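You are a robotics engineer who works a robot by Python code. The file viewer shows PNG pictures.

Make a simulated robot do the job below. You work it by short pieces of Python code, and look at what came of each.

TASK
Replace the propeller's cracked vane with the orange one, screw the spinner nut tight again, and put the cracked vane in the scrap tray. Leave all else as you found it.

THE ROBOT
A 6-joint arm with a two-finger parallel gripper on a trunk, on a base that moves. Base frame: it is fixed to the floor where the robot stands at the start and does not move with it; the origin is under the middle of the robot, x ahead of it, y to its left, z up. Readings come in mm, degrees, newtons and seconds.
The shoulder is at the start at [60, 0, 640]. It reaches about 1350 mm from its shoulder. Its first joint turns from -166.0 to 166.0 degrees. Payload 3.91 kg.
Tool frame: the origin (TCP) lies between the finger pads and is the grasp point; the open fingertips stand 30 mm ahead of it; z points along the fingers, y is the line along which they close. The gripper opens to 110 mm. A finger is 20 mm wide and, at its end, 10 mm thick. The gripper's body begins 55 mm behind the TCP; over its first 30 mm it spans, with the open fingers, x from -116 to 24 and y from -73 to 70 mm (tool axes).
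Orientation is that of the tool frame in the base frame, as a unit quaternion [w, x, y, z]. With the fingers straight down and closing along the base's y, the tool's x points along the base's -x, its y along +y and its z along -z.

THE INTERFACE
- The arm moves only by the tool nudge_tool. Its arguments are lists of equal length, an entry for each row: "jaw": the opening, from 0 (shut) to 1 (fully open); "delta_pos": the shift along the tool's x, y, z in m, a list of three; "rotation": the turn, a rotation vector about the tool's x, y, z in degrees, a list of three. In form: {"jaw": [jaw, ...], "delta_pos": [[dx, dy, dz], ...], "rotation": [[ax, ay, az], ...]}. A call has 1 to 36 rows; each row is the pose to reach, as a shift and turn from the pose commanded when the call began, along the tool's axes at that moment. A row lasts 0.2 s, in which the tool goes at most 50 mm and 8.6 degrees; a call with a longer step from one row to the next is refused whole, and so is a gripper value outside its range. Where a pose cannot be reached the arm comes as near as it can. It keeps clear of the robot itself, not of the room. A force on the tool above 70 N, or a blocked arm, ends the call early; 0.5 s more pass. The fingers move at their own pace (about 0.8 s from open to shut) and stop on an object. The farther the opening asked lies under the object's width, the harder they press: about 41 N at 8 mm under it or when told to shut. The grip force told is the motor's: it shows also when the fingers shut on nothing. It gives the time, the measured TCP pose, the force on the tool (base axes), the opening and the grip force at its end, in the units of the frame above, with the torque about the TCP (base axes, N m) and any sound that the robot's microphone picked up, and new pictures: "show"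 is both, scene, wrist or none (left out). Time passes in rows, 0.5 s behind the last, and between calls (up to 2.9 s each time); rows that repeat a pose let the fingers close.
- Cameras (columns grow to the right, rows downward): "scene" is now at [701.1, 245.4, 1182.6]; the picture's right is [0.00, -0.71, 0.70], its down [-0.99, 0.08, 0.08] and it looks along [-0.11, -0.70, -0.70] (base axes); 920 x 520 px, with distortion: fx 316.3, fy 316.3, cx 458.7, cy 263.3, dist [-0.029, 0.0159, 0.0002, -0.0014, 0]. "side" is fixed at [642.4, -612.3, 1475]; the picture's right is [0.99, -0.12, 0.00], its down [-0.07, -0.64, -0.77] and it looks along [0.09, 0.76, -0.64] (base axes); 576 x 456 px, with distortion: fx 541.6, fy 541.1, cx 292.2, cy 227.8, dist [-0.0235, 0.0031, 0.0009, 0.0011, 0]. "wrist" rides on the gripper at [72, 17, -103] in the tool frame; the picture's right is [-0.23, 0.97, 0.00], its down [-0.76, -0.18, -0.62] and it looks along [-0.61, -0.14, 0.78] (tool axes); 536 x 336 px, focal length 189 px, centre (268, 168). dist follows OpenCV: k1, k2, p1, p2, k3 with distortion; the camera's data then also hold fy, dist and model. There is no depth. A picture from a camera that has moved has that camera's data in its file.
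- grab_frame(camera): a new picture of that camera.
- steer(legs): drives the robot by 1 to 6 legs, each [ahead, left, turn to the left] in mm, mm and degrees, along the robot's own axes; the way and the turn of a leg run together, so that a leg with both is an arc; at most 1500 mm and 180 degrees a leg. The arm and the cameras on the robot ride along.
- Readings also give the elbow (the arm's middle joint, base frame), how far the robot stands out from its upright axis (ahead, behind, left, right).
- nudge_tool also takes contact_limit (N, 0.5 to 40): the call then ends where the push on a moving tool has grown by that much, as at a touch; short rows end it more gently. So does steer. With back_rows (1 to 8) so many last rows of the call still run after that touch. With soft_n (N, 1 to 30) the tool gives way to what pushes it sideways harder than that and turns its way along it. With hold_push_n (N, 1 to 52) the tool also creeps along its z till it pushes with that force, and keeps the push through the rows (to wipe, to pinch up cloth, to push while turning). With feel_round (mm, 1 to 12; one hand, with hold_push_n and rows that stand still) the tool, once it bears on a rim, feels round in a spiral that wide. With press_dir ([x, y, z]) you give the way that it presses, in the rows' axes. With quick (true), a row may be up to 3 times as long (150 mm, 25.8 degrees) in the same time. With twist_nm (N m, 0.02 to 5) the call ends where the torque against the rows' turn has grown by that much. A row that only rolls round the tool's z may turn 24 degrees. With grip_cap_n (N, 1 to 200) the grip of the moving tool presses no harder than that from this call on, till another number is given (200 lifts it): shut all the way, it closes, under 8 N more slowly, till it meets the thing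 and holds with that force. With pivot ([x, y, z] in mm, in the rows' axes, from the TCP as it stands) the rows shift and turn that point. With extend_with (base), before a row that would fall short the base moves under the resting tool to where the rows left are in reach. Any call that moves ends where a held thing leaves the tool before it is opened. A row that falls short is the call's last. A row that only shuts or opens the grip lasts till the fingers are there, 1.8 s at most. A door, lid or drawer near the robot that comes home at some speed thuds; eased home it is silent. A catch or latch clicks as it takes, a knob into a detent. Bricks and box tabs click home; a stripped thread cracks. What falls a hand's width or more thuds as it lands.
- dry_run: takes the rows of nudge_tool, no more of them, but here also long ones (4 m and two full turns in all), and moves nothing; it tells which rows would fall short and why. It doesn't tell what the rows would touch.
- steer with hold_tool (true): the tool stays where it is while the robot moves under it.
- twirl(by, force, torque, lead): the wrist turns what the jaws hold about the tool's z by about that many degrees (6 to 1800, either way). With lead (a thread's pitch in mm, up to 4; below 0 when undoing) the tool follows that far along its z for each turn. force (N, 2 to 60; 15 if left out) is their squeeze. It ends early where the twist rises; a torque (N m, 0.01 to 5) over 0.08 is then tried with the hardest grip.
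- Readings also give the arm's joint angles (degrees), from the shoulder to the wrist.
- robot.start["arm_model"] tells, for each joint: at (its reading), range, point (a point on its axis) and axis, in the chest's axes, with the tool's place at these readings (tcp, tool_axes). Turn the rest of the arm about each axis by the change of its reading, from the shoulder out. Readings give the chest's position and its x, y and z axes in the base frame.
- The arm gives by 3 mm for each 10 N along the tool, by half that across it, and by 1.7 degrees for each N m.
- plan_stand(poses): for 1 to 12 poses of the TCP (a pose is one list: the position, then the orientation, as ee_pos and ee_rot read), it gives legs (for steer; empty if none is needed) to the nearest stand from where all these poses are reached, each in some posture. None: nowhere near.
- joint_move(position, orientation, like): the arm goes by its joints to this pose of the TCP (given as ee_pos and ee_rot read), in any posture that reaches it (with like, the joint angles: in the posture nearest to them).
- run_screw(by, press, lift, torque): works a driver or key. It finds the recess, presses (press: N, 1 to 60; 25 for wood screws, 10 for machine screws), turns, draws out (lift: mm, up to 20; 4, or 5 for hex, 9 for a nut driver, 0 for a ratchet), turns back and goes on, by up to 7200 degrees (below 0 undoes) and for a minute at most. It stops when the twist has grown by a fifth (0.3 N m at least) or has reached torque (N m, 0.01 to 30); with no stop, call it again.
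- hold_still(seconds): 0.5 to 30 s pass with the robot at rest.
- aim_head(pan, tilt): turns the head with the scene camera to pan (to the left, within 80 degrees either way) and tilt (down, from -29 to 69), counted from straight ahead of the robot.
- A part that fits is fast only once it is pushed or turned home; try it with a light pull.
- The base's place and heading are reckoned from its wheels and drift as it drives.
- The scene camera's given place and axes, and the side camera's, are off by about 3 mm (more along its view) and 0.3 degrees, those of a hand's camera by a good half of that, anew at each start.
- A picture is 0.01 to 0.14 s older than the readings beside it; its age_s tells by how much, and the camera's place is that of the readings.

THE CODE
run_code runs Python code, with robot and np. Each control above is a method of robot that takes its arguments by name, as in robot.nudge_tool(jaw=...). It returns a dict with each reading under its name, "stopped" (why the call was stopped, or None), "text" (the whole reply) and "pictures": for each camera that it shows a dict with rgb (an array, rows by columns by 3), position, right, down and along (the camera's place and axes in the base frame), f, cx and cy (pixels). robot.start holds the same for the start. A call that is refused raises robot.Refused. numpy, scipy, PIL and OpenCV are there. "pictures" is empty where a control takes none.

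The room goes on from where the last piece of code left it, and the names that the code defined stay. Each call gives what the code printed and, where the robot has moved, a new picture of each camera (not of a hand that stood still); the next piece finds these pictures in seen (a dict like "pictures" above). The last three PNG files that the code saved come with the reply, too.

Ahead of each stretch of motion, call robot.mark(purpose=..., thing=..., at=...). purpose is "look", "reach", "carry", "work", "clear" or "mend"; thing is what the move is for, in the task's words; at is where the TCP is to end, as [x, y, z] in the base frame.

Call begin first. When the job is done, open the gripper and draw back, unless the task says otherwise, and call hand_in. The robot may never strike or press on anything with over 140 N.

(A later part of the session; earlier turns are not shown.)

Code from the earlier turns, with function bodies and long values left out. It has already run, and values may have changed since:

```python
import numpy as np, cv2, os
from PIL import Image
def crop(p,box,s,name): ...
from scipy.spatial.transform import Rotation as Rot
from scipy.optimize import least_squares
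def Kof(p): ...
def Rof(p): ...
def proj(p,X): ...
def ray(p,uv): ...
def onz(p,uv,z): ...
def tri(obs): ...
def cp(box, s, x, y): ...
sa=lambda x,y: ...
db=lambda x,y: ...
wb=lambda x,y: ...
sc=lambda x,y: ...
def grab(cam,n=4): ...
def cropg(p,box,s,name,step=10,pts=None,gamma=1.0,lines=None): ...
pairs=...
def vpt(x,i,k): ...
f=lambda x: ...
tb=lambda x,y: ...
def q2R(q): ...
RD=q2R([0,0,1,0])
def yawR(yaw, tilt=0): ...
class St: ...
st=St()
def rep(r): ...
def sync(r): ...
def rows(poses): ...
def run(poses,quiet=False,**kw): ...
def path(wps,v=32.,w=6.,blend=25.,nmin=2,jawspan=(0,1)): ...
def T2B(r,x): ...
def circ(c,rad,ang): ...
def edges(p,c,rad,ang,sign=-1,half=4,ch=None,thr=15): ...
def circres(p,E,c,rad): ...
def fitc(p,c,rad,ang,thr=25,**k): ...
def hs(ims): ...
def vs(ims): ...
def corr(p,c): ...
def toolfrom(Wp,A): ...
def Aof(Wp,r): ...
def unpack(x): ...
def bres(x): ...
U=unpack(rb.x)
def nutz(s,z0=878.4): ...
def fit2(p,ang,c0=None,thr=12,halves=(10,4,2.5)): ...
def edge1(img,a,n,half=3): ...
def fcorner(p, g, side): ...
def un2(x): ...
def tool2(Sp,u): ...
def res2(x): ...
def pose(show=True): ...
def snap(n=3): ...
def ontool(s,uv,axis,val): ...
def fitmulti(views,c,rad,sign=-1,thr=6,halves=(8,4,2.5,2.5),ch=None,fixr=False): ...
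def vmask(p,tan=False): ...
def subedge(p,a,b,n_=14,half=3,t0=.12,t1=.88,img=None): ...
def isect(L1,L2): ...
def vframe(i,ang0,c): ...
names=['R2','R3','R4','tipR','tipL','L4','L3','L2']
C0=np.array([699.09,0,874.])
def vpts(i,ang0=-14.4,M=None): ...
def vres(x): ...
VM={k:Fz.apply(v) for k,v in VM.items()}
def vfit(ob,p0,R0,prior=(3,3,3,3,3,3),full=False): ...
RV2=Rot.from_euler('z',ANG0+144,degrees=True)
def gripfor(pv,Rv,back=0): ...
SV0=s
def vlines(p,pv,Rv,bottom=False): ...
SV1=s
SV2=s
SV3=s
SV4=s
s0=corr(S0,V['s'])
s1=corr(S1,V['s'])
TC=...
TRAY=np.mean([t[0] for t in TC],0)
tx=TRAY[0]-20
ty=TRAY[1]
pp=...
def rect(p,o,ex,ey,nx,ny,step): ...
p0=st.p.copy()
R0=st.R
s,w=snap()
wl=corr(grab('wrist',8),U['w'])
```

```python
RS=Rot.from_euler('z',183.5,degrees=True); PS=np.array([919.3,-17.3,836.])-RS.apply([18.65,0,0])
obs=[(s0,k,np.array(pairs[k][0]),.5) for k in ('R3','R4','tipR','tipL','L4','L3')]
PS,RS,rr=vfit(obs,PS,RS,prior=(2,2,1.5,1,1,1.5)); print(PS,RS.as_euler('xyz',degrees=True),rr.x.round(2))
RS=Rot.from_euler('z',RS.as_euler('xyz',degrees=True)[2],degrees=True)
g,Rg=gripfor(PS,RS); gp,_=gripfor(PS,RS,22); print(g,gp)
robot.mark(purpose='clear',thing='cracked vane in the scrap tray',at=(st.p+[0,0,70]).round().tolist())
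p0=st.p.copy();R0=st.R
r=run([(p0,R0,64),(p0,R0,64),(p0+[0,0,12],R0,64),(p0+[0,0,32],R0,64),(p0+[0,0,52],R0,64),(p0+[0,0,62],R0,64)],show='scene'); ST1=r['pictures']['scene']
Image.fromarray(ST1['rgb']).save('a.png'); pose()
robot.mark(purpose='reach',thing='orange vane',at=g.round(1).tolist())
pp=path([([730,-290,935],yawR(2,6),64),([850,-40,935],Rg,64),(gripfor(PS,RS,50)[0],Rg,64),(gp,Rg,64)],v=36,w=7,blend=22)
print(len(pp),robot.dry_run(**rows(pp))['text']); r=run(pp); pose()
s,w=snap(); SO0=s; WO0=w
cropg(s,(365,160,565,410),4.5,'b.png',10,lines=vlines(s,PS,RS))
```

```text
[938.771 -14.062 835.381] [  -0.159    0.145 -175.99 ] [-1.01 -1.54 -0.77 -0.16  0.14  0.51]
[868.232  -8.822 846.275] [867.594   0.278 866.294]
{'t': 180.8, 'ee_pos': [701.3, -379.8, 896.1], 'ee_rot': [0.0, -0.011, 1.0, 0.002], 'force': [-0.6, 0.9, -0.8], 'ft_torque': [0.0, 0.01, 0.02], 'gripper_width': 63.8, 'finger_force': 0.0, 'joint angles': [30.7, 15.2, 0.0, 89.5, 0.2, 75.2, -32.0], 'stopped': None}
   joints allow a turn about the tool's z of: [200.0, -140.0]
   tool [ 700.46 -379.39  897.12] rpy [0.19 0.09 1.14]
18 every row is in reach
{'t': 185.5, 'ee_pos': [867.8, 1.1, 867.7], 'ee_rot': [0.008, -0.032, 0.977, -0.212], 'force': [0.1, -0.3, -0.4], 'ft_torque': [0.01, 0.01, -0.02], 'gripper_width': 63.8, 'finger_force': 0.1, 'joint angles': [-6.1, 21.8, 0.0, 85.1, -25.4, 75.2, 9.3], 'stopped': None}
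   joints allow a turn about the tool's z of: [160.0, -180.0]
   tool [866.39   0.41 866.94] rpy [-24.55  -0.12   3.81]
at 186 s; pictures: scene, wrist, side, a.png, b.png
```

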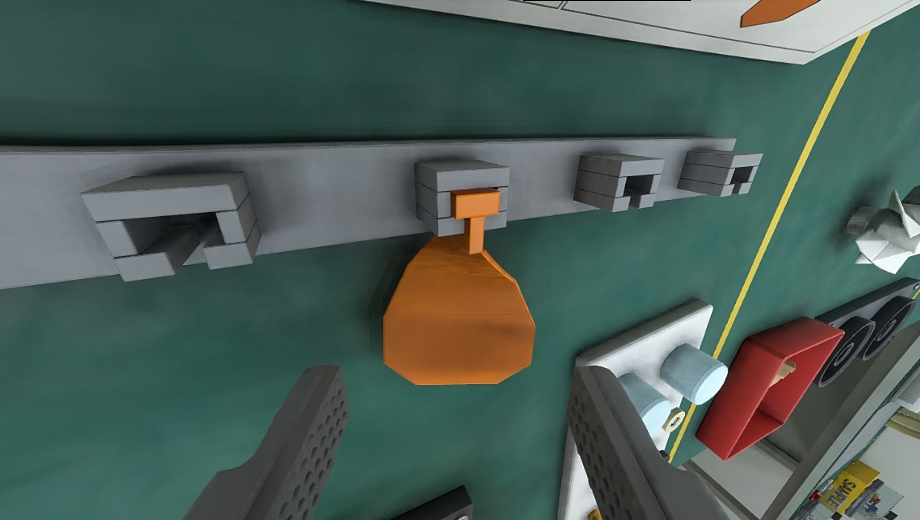

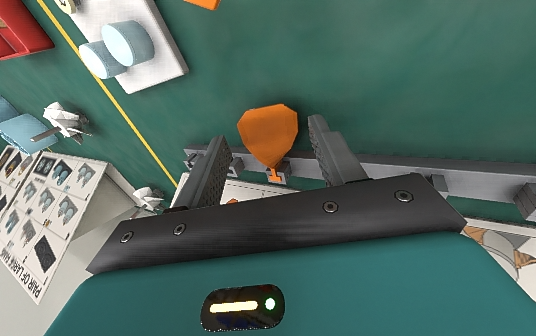

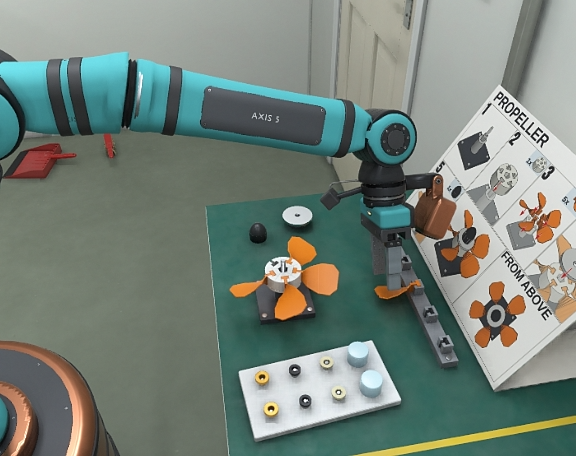

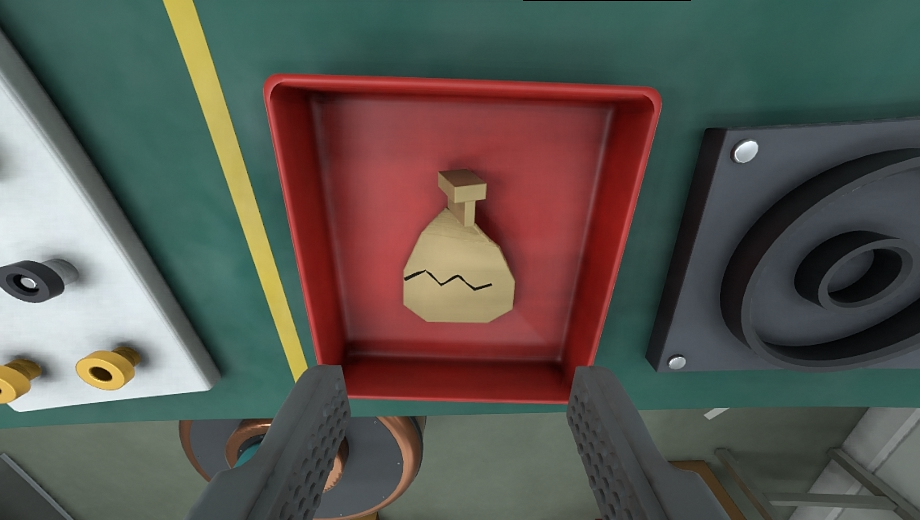

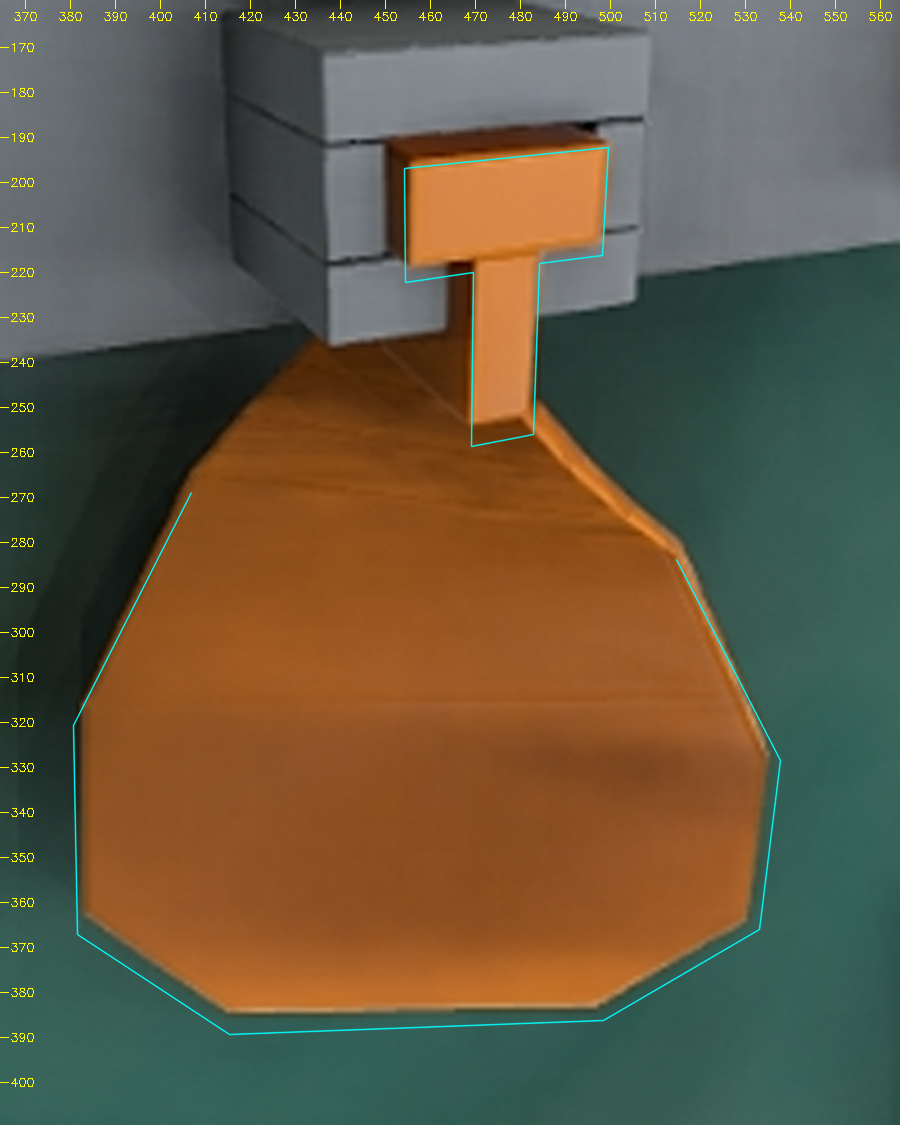

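```python
def seg_edges(p,segs3,half,img=None,n=10,thr=8):
    img=p['rgb'] if img is None else img; out=[]
    for j,(A_,B_) in enumerate(segs3):
        a,b=proj(p,[A_,B_]); L=np.linalg.norm(b-a); d=(b-a)/L; nn=np.array([d[1],-d[0]]); m=min(.3,2.5/L)
        for t in np.linspace(m,1-m,max(4,min(n,int(L/2.5)))):
            e,sv=edge1(img,a+(b-a)*t,nn,half)
            if sv>thr: out.append((j,e))
    return out
def seg_res(p,segs3,E):
    uv=proj(p,np.array(segs3).reshape(-1,3)).reshape(-1,2,2); J=np.array([j for j,e in E]); X=np.array([e for j,e in E])
    d=uv[J,1]-uv[J,0]; d/=np.linalg.norm(d,axis=1)[:,None]; q=X-uv[J,0]
    return q[:,0]*d[:,1]-q[:,1]*d[:,0]
# slot: corners picked by hand in three views
Image.fromarray(hs([cropg(SV1,(450,212,535,312),7,None,10),cropg(SV2,(450,212,535,312),7,None,10)])).save('a.png')
cropg(SV3,(425,198,535,315),9,'b.png',10,gamma=.75)
cropg(SO0,(435,175,515,265),11,'c.png',10,gamma=.9)
```

```text
at 186 s; pictures: a.png, b.png, c.png
```

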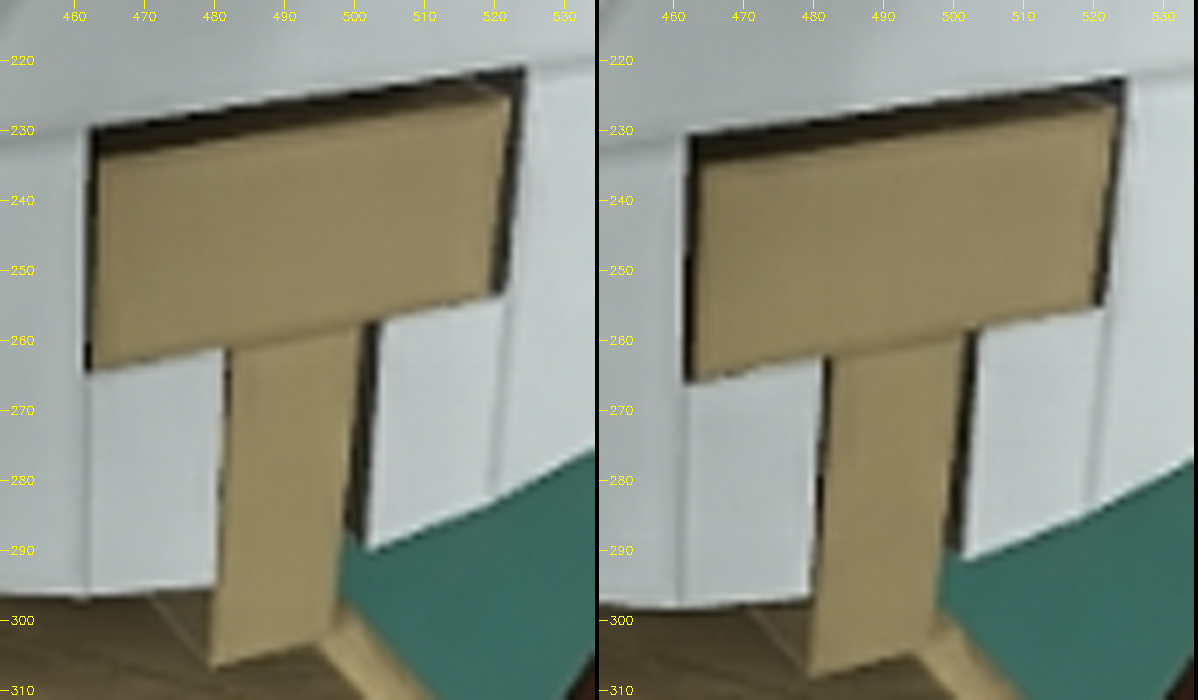

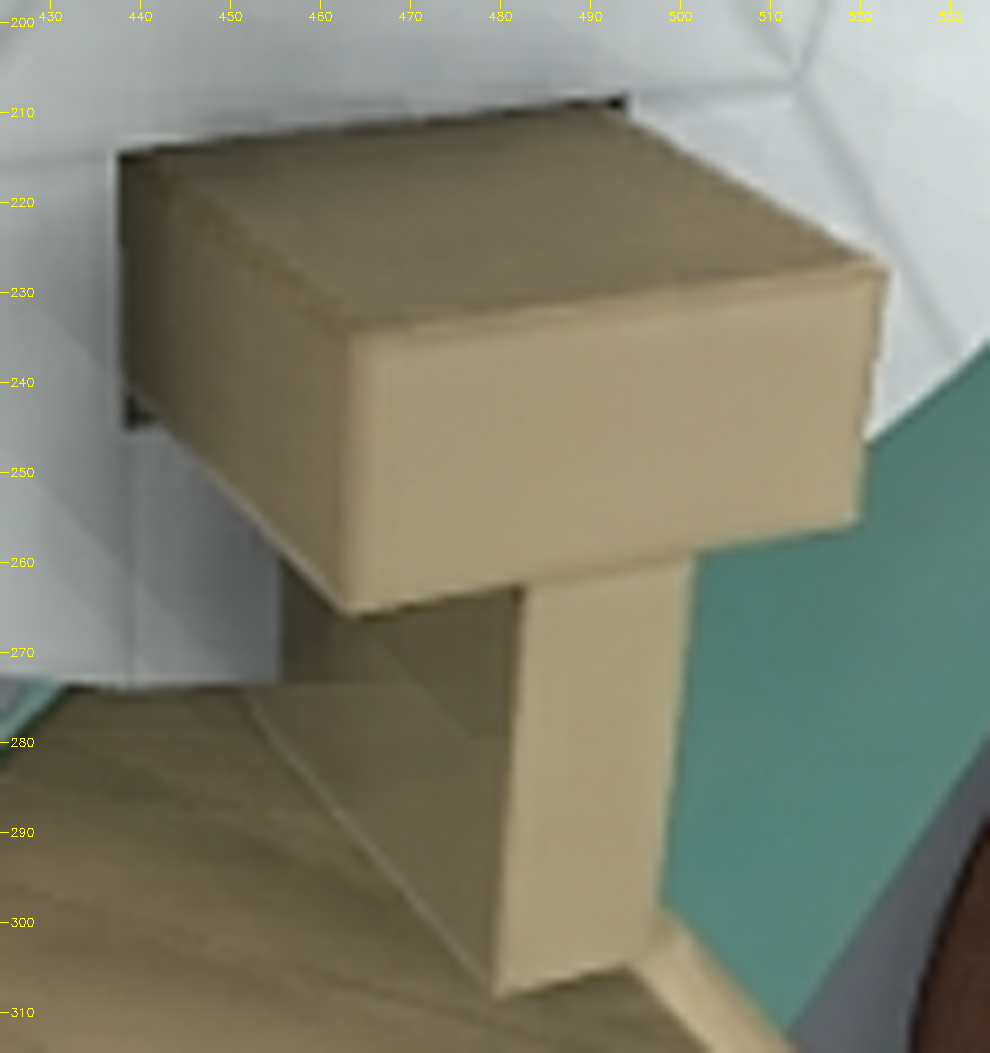

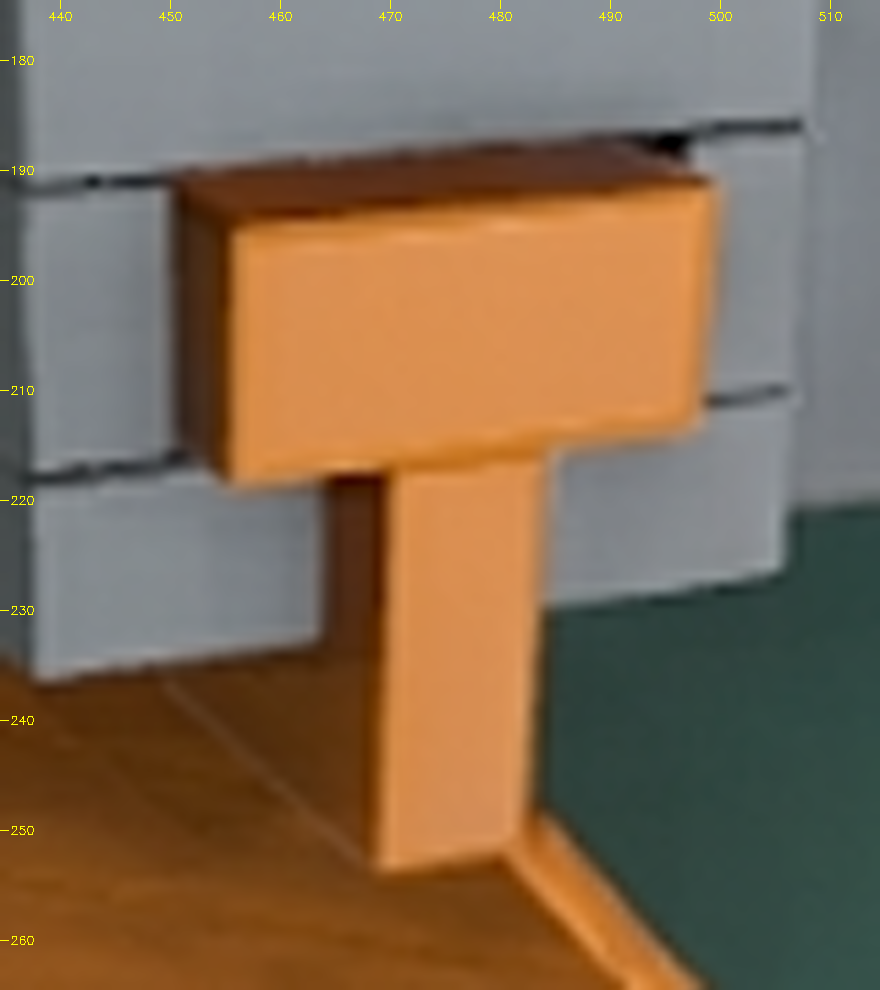

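```python
SLOTOBS=[(SV0,dict(BL=(448.4,203.4),BH=(498.4,198.0),FH=(497.0,224.8),FL=(448.6,231.6),NH=(482.4,226.9),NL=(464,229.4))),
(SV1,dict(BL=(461.8,229.7),BH=(524.6,220.8),FH=(521.4,253.5),FL=(461.4,264.8),NH=(503.9,257.0),NL=(481.2,261.1))),
(SV2,dict(BL=(461.8,230.8),BH=(524.8,222.3),FH=(521.6,255.0),FL=(461.4,266.1),NH=(503.6,258.3),NL=(481,262.3))),
(SV3,dict(BL=(437.4,214.4),BH=(494.2,208.0),FL=(438.3,245.4))),(SV4,dict(BL=(411.7,193.6),BH=(460.2,189.7),FL=(413,220.7)))]
def slotpts(W,D,N): return dict(BL=[-D/2,-W/2,0],BH=[-D/2,W/2,0],FH=[D/2,W/2,0],FL=[D/2,-W/2,0],NH=[D/2,N/2,0],NL=[D/2,-N/2,0])
def sres(x):
    R=Rot.from_euler('z',x[3],degrees=True); M=slotpts(*x[4:7])
    return np.concatenate([proj(p,x[:3]+R.apply(M[k]))[0]-uv for p,d in SLOTOBS for k,uv in d.items()])
c=C0+RV2.apply([18.65,0,0]); rs=least_squares(sres,np.r_[c,129.5,12.5,6.5,4.6]); print(c,rs.x,np.std(rs.fun),np.abs(rs.fun).max())
for p,d in SLOTOBS:
    M=slotpts(*rs.x[4:7])
    q=least_squares(lambda x:np.concatenate([proj(p,np.r_[x[:2],rs.x[2]]+Rot.from_euler('z',x[2],degrees=True).apply(M[k]))[0]-uv for k,uv in d.items()]),rs.x[[0,1,3]]); print(q.x)
def bladecorners(p,uv,halves=(7,3)):
    uv=uv.copy()
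    for half in halves:
        Ls=[subedge(p,uv[k],uv[k+1],half=half,t0=.15,t1=.85) for k in range(7)]
        for k in range(1,7): uv[k]=isect(Ls[k-1],Ls[k])
    return uv,Ls
B0={}
for nm,p,pv_,Rv_ in (('SV0',SV0,C0,RV2),('SV1',SV1,C0,RV2),('SO0',SO0,PS+[1,0,0],RS)):
    uv,Ls=bladecorners(p,proj(p,pv_+Rv_.apply(np.array([VM[k] for k in names])))); B0[nm]=uv; print(nm,uv[1:7].round(1).tolist())
Image.fromarray(hs([cropg(SV0,(365,240,555,410),3,None,0,pts=B0['SV0']),cropg(SV1,(365,280,570,455),3,None,0,pts=B0['SV1']),cropg(SO0,(370,230,550,400),3,None,0,pts=B0['SO0'])])).save('a.png')
```

```text
[687.239  14.4   874.   ] [687.341  14.546 873.663 128.919  12.702   6.563   4.798] 0.43413056664436317 1.003801167863628
[687.265  14.543 129.249]
[687.243  14.594 129.233]
[687.441  14.604 128.839]
[687.405  14.408 128.975]
[687.419  14.363 128.954]
SV0 [[534.4, 339.6], [529.3, 377.6], [494.6, 396.3], [410.3, 398.0], [377.5, 376.3], [377.2, 328.3]]
SV1 [[566.0, 399.8], [562.9, 417.3], [509.1, 442.9], [410.7, 445.0], [372.9, 422.1], [372.3, 363.9]]
SO0 [[535.5, 326.1], [530.6, 364.0], [497.4, 383.1], [415.5, 384.9], [382.7, 362.7], [382.5, 316.6]]
at 186 s; pictures: a.png
```

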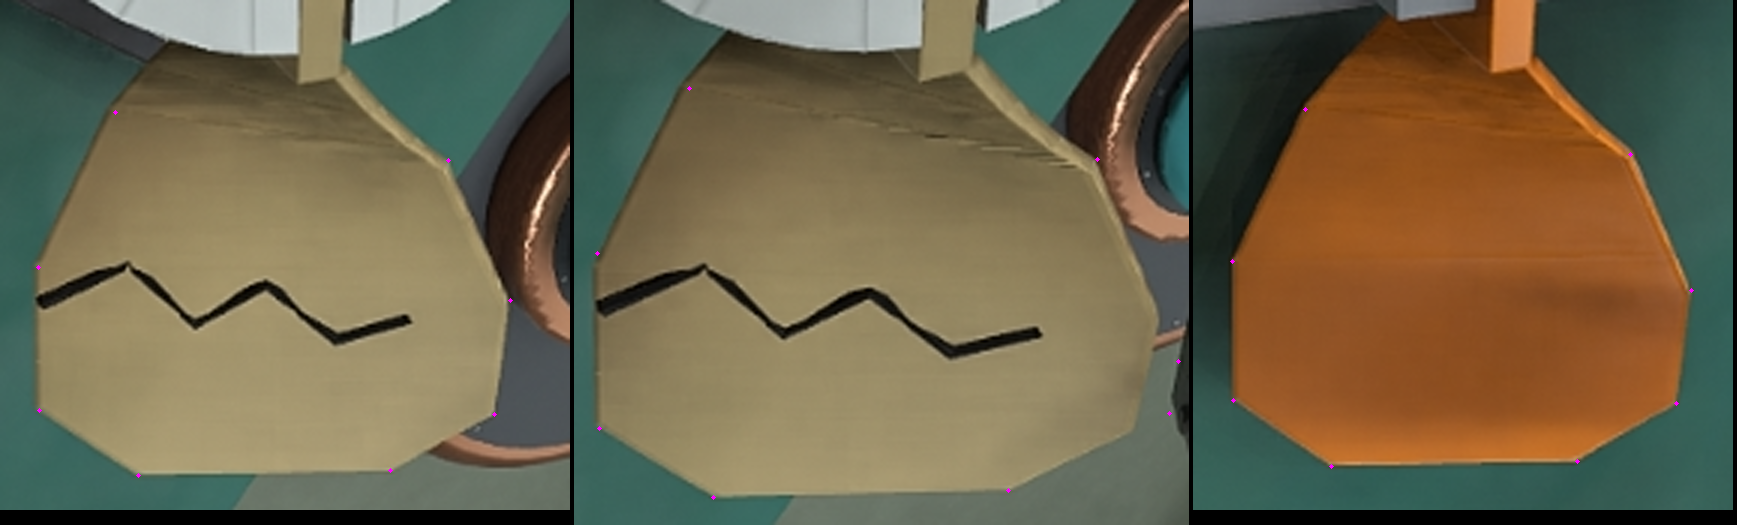

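```python
SLOT=rs.x.copy()
B0['SV1'][1]=(559.0,385.8);B0['SV1'][2]=(551.2,422.6)
BN=names[1:7]
def shape(y):
    w,d,H,nw,L=y[:5]
    M=dict(tBL=[-d/2,-w/2,0],tBH=[-d/2,w/2,0],tFH=[d/2,w/2,0],tFL=[d/2,-w/2,0],tNH=[d/2,nw/2,0],tNL=[d/2,-nw/2,0],tEL=[L,-nw/2,0],
           bBL=[-d/2,-w/2,-H],bBH=[-d/2,w/2,-H],bFL=[d/2,-w/2,-H])
    for j,k in enumerate(BN): M[k]=y[5+3*j:8+3*j]
    return {k:np.array(v,float) for k,v in M.items()}
Ry=Rot.from_euler('y',-1.3,degrees=True)
y0=np.r_[12,6,20,4,13.2,np.concatenate([Ry.apply(VM[k]-[18.65,0,0]) for k in BN])]
held=dict(tBL=(463.6,234.2),tBH=(523.4,226.6),tFH=(519.8,255.2),tNH=(501.6,258.7),tNL=(483,262.3),tFL=(463.2,265.8),tEL=(479.7,308.2),bBL=(428.5,205.7),bBH=(477.5,201),bFL=(428.7,230))
uv4,_=bladecorners(SV4,B0['SV1']+[-1,1.5],halves=(3,2)); print(uv4.round(1).tolist())
held.update(tipR=uv4[3],tipL=uv4[4])
O={'slot':[(SV0,dict(tBL=(449.7,206.6),tBH=(496.3,201.6),tEL=(463.8,267.6),**{k:B0['SV0'][j+1] for j,k in enumerate(BN)})),
           (SV1,dict(tBL=(463.5,233.8),tBH=(522.5,225.2),tEL=(479.6,306.8),**{k:B0['SV1'][j+1] for j,k in enumerate(BN)}))],
   'held':[(SV4,held)],
   'spare':[(SO0,dict(tBL=(455.5,195),tBH=(500,191),tFH=(498.5,213.7),tFL=(455.5,219),tNH=(484.5,215.3),tNL=(470,217.3),tEL=(468.7,253.8),**{k:B0['SO0'][j+1] for j,k in enumerate(BN)}))]}
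def pz(x): return x[:3],Rot.from_euler('ZYX',x[3:6],degrees=True)
def jres(x):
    M=shape(x[:23]); out=[(x[:23]-y0)/np.r_[.3,.3,5,.3,1,[.8]*18]]
    for j,k in enumerate(('slot','held','spare')):
        p_,R=pz(x[23+6*j:29+6*j])
        for p,d in O[k]:
            for n_,uv in d.items(): out.append((proj(p,p_+R.apply(M[n_]))[0]-uv)/(.4 if n_[0] in 'tb' and n_[:3]!='tip' else .7))
    # held pose = in-slot pose moved with the hand (it hardly moved on closing)
    a=x[23:29];b=x[29:35]; out+= [(b[:3]-a[:3]-(SV4['tp']-SV2['tp']))/.2,(b[3:]-a[3:])/.3,[(a[2]-SLOT[2])/.4,(a[5])/1.]]
    sp=x[35:41]; p_,R=pz(sp)
    for k in BN: out.append((proj(s0,p_+R.apply(M[k]))[0]-pairs[k][0])/1.5)
    out.append([sp[5]/1.,(sp[4]-1.5)/1.])
    return np.concatenate(out)
xj=np.r_[y0,SLOT[:3],129,1.3,0,SLOT[:3]+[0,0,27],129,1.3,0,920,-15.4,835,184,1.5,0]
rj=least_squares(jres,xj,loss='soft_l1',f_scale=2); sdj=np.sqrt(np.diag(np.linalg.inv(rj.jac.T@rj.jac)))
print(rj.x[:5],sdj[:5]); print(rj.x[5:23].reshape(6,3)); print(rj.x[23:].reshape(3,6)); print(sdj[23:].reshape(3,6)); print(np.std(rj.fun),np.abs(rj.fun).max())
SH=shape(rj.x[:23]); HR=rj.x[2]
```

```text
[[537.7, 333.9], [559.2, 386.4], [549.0, 425.2], [506.5, 444.9], [409.1, 446.4], [371.3, 423.5], [370.7, 363.3], [401.8, 310.5]]
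[11.841  5.792 18.568  3.984 12.83 ] [0.083 0.057 0.289 0.082 0.087]
[[ 41.423  21.54    2.207]
 [ 59.849  23.835   0.268]
 [ 69.955  13.712  -4.754]
 [ 69.789 -14.186 -15.665]
 [ 59.775 -23.896 -20.209]
 [ 41.734 -21.721 -22.872]]
[[687.21   14.972 873.85  129.184   1.835   0.86 ]
 [686.634  15.043 901.385 128.67    1.931   0.877]
 [920.488 -15.923 834.57  183.829   1.883   0.242]]
[[0.187 0.041 0.264 0.18  0.251 0.342]
 [0.209 0.032 0.273 0.196 0.244 0.318]
 [0.134 0.274 0.5   0.226 0.362 0.436]]
0.6764072528375632 3.805207086954933
at 186 s; pictures: none, as the robot has not moved
```

```python
hp,hR=pz(rj.x[29:35]); REL=(SV4['tR'].inv().apply(hp-SV4['tp']),SV4['tR'].inv()*hR); print(REL[0],REL[1].as_rotvec(degrees=True))
sp_,sR=pz(rj.x[35:41])
sR2=Rot.from_euler('ZYX',[rj.x[38],1.9,0.6],degrees=True)
Rg=sR2*REL[1].inv(); g=sp_-Rg.apply(REL[0])
# centre the blade's widest chord between the pads
mid=sp_+sR.apply((SH['R4']+SH['L4'])/2); m=Rg.inv().apply(mid-g); print('chord mid in tool',m, 'cracked',REL[0]+REL[1].apply((SH['R4']+SH['L4'])/2))
g=g+Rg.apply([0,m[1]-(REL[0]+REL[1].apply((SH['R4']+SH['L4'])/2))[1],0])
print(g,(Rg*RD.inv()).as_euler('xyz',degrees=True),'low corner z',(g+Rg.apply([0,40,30]))[2])
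p0=st.p.copy()
r=run([(p0+(g-p0)*u,Rg,j) for u,j in ((.2,60),(.45,60),(.7,60),(.88,60),(.97,60),(1,60),(1,60))],contact_limit=4); pose()
s,w=snap(); SO1=s
print('err in tool',Rg.inv().apply(st.p-g),(Rg.inv()*st.R).as_rotvec(degrees=True))
def mlines(p,p_,R,bot=False):
    P_=lambda ks:proj(p,p_+R.apply(np.array([SH[k] for k in ks])))
    L=[P_(BN),P_(['tNH','tFH','tBH','tBL','tFL','tNL','tEL'])]
    if bot: L+=[P_(['tBH','bBH','bBL','bFL','tFL']),P_(['tBL','bBL'])]
    return L
cropg(s,(320,170,600,520),3.2,'a.png',20,lines=mlines(s,sp_,sR))
cropg(w,(205,85,335,200),8,'b.png',10,lines=mlines(w,sp_,sR))
```

```text
[-50.813  -5.621  14.875] [156.215   1.459   2.194]
chord mid in tool [ 8.663 -0.121 25.326] cracked [ 8.66  -0.17  25.368]
[868.917  -8.652 845.658] [-24.378  -0.136   4.511] low corner z 801.8226025287288
{'t': 187.2, 'ee_pos': [870.2, -8.5, 847.2], 'ee_rot': [0.01, -0.037, 0.976, -0.212], 'force': [-0.2, -0.1, 0.1], 'ft_torque': [0.01, 0.02, 0.03], 'gripper_width': 59.6, 'finger_force': 0.1, 'joint angles': [-5.4, 22.4, 0.0, 86.3, -25.7, 73.1, 9.1], 'stopped': None}
   joints allow a turn about the tool's z of: [160.0, -180.0]
   tool [869.03  -8.78 847.11] rpy [-24.56  -0.06   4.3 ]
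err in tool [-0.106 -0.727 -1.262] [0.183 0.152 0.164]
at 187 s; pictures: scene, wrist, side, a.png, b.png
```

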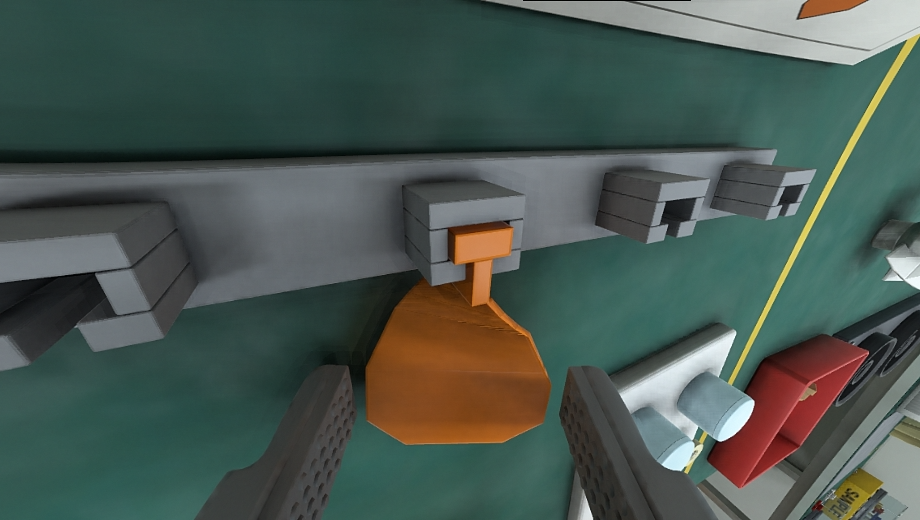

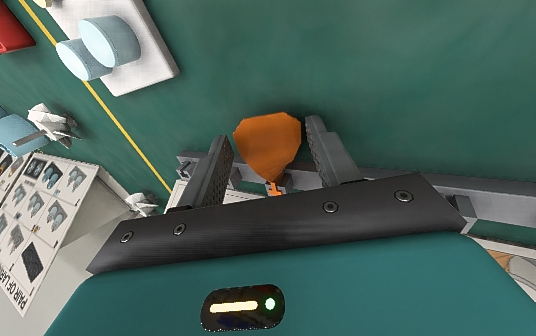

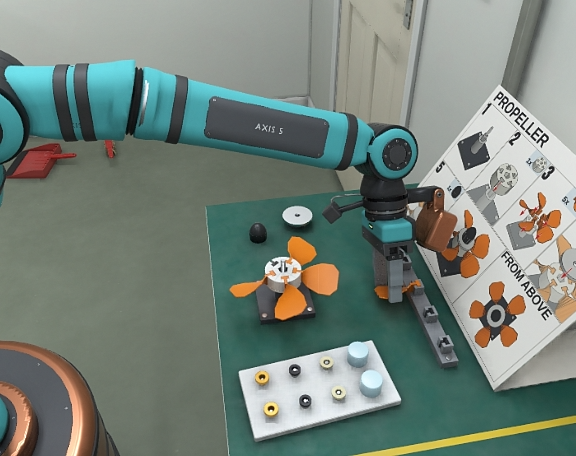

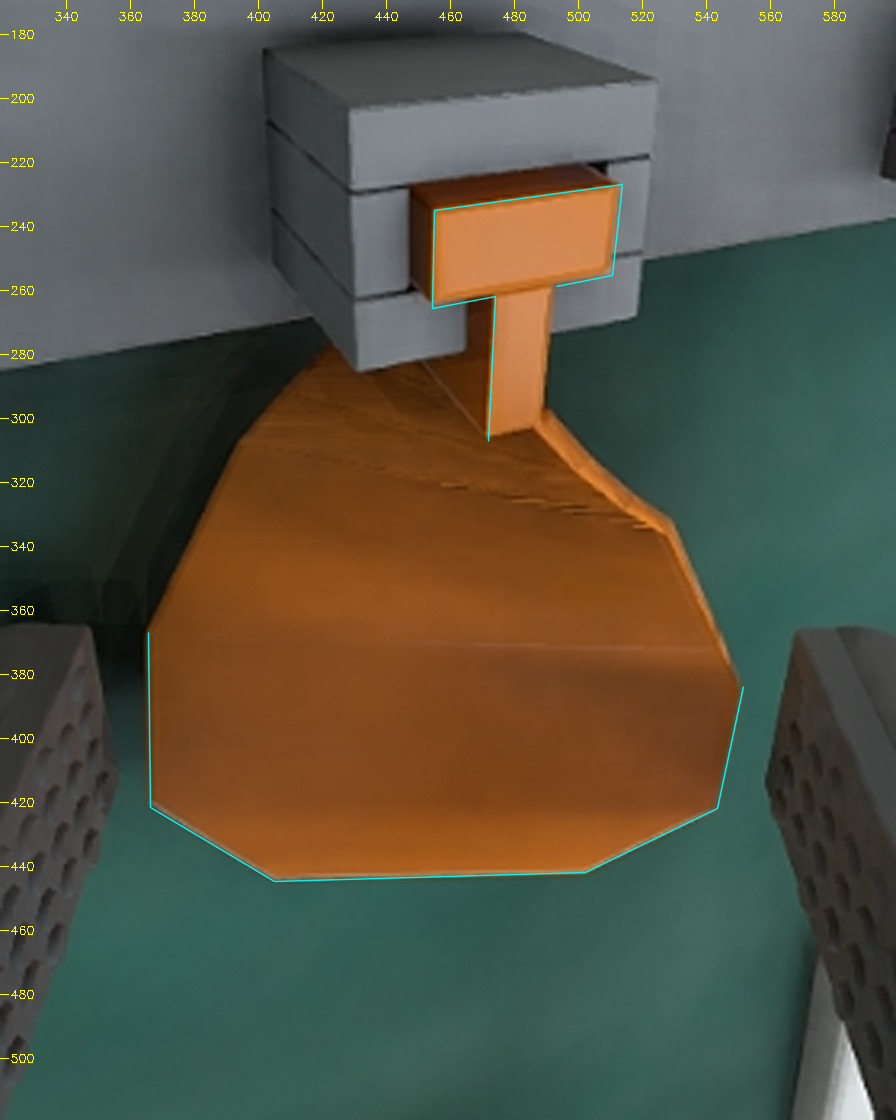

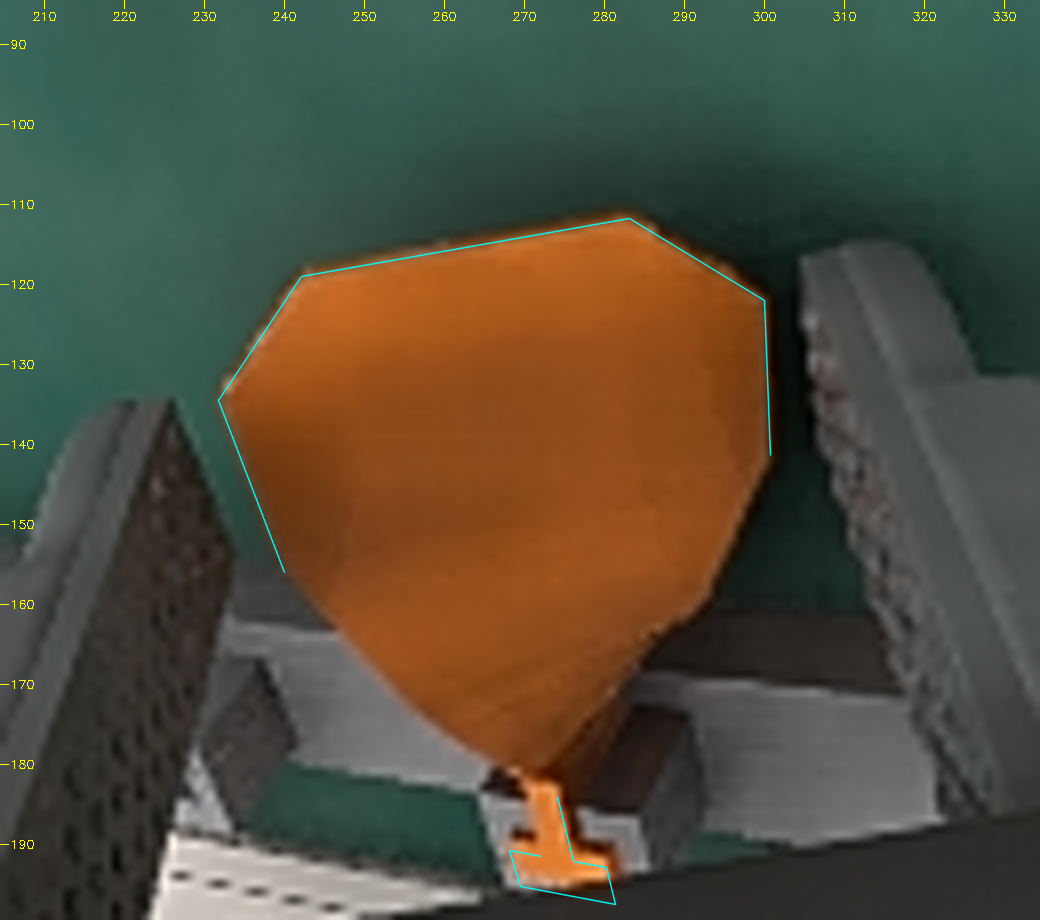

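```python
p1=st.p+st.R.apply([0.1,0.7,1.1]);R0=st.R
r=run([(p1,R0,59.5),(p1,R0,59.5),(p1,R0,0),(p1,R0,0),(p1,R0,0)]); pose()
print('err in tool',Rg.inv().apply(st.p-g))
s,w=snap(); SO2=s
if abs(r['gripper_width']-51)<1.5:
    robot.mark(purpose='carry',thing='orange vane to the empty slot',at=[663.8,61.4,885])
    p0=st.p.copy();R0=st.R
    r=run([(p0+[0,0,d],R0,0) for d in (1,2.5,4.5,7,10,13,16,19,22,25,27)],contact_limit=4); pose()
    s,w=snap(); SO3=s
    cropg(s,(385,160,545,320),7,'a.png',10,gamma=.75,lines=mlines(s,sp_+st.p-p0,sR,True))
```

```text
{'t': 188.4, 'ee_pos': [870.9, -8.5, 845.7], 'ee_rot': [0.009, -0.041, 0.976, -0.213], 'force': [1.0, -0.7, 1.3], 'ft_torque': [0.0, -0.06, -0.06], 'gripper_width': 50.6, 'finger_force': 40.7, 'joint angles': [-5.5, 22.5, 0.0, 86.4, -25.9, 72.8, 8.8], 'stopped': None}
   mean force: [0.77, -0.41, 0.54] | joints allow a turn about the tool's z of: [160.0, -180.0]
   tool [869.89  -8.55 845.55] rpy [-24.64  -0.05   4.73]
err in tool [-0.973  0.071  0.09 ]
{'t': 190.0, 'ee_pos': [869.7, -7.5, 849.9], 'ee_rot': [0.01, -0.041, 0.976, -0.213], 'force': [1.7, -1.1, 0.3], 'ft_torque': [0.0, -0.04, 0.02], 'gripper_width': 50.6, 'finger_force': 40.9, 'joint angles': [-5.5, 22.3, 0.0, 86.2, -25.8, 73.2, 8.6], 'stopped': "stopped in row 6: the force on the tool changed by as much as was asked; the commanded pose now lies on the row's line, as far along as the tool got"}
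   joints allow a turn about the tool's z of: [160.0, -180.0] | stopped in row 6: the force on the tool changed by as much as was asked; the commanded pose now lies on the row's line, as far along as the tool got
   tool [869.5   -8.06 849.49] rpy [-24.63  -0.02   4.83]
at 190 s; pictures: scene, wrist, side, a.png
```

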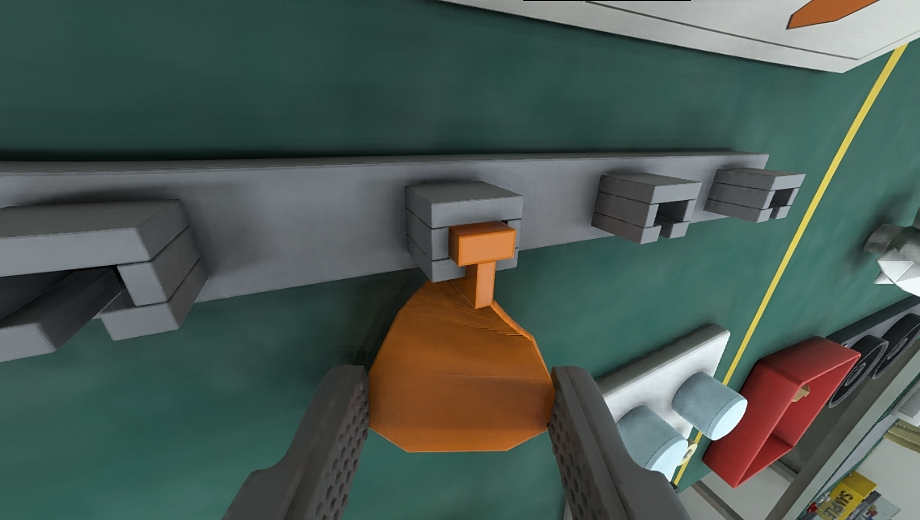

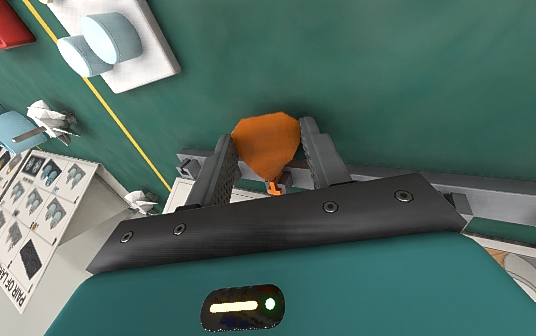

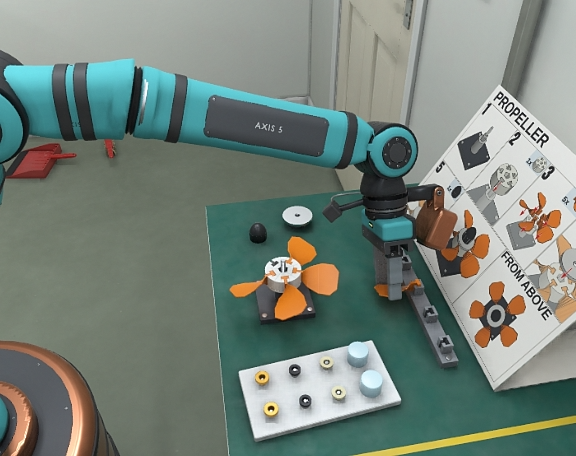

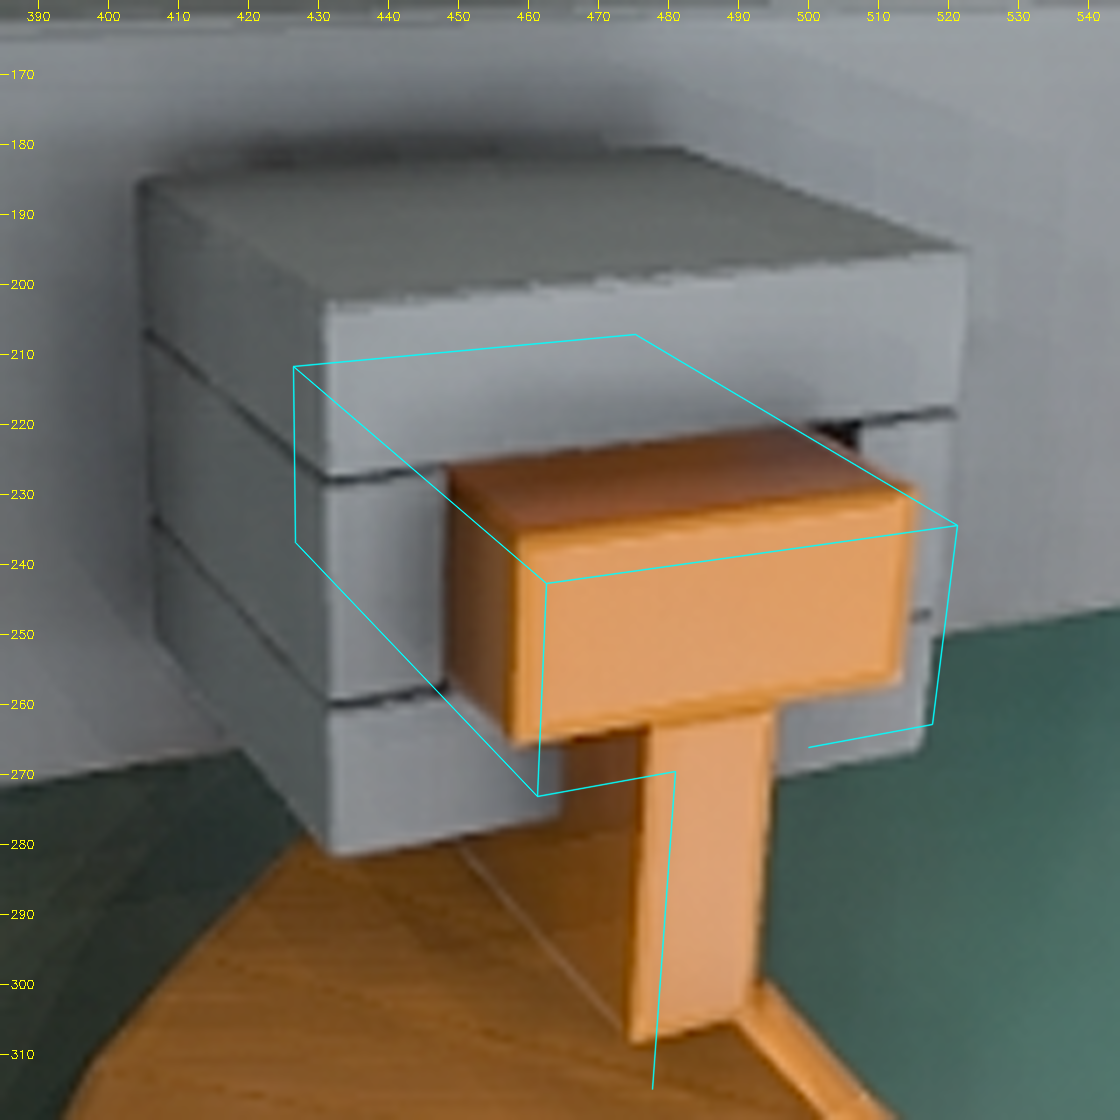

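```python
# add the R2/L2 stations, back-projected in the spare's first close view
def onplane(p,uv,p_,R,axis,val):
    o=R.inv().apply(p['position']-p_); d=R.inv().apply(ray(p,uv)); return o+d*(val-o[axis])/d[axis]
SH['R2']=onplane(SO0,(515.7,279.5),sp_,sR,0,23.4); SH['L2']=onplane(SO0,(407,264),sp_,sR,0,23.4); print(SH['R2'],SH['L2'])
SH['tEH']=SH['tEL']*[1,-1,1]
TOP=[('tBL','tBH'),('tBH','tFH'),('tFH','tNH'),('tNL','tFL'),('tFL','tBL'),('tNL','tEL'),('tNH','tEH')]
BOT=[('tBH','bBH'),('bBH','bBL'),('bBL','bFL'),('bFL','tFL')]
BLD=[('R2','R3'),('R4','tipR'),('tipR','tipL'),('tipL','L4'),('L3','L2')]
def fitvane(p,p_,R,segs,halves=(6,3,2,2),prior=(3,3,3,4,4,4),frac=1.0,verbose=True):
    def pr(x): return p_+R.apply(x[:3]),R*Rot.from_rotvec(np.radians(x[3:]))
    def S3(x):
        a,Rr=pr(x); out=[]
        for k1,k2 in segs:
            A_,B_=SH[k1],SH[k2]
            if frac<1 and {k1[0],k2[0]}=={'t','b'} and k1[:3]!='tip':
                if k1[0]=='b': A_,B_=B_,A_
                B_=A_+(B_-A_)*frac
            out.append((a+Rr.apply(A_),a+Rr.apply(B_)))
        return out
    x=np.zeros(6)
    for h in halves:
        E=seg_edges(p,S3(x),h)
        rr=least_squares(lambda x:np.r_[seg_res(p,S3(x),E)/.5,x/np.array(prior)],x,loss='cauchy',f_scale=1.5); x=rr.x
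    a,Rr=pr(x)
    if verbose: print('vane',a.round(2),'yaw,pitch,roll',Rr.as_euler('ZYX',degrees=True).round(2),'med res',(np.median(np.abs(rr.fun[:-6]))*.5).round(2),len(E))
    return a,Rr
for nm,p in (('SO0',SO0),('SO1',SO1),('SO2',SO2)):
    a,Rr=fitvane(p,sp_,sR,TOP+BLD)
V2=(a,Rr)
V3=fitvane(SO3,sp_+[0,0,1.5],sR*Rot.from_euler('y',-2.5,degrees=True),TOP+BLD)
Image.fromarray(hs([cropg(SO2,(355,200,570,465),3.5,None,0,lines=mlines(SO2,*V2)),cropg(SO3,(355,200,570,465),3.5,None,0,lines=mlines(SO3,*V3))])).save('a.png')
cropg(SO2,(385,160,545,320),7,'b.png',10,gamma=.75)
```

```text
[23.4   13.28   0.281] [ 23.4   -12.896 -21.308]
vane [920.4  -16.   834.41] yaw,pitch,roll [-176.29    1.84    0.61] med res 0.14 108
vane [920.36 -16.15 833.97] yaw,pitch,roll [-176.5     1.57    0.61] med res 0.2 114
vane [920.41 -15.68 833.91] yaw,pitch,roll [-175.98    1.23    0.98] med res 0.19 115
vane [920.42 -15.81 836.16] yaw,pitch,roll [-176.65   -0.4     1.04] med res 0.21 114
at 190 s; pictures: a.png, b.png
```

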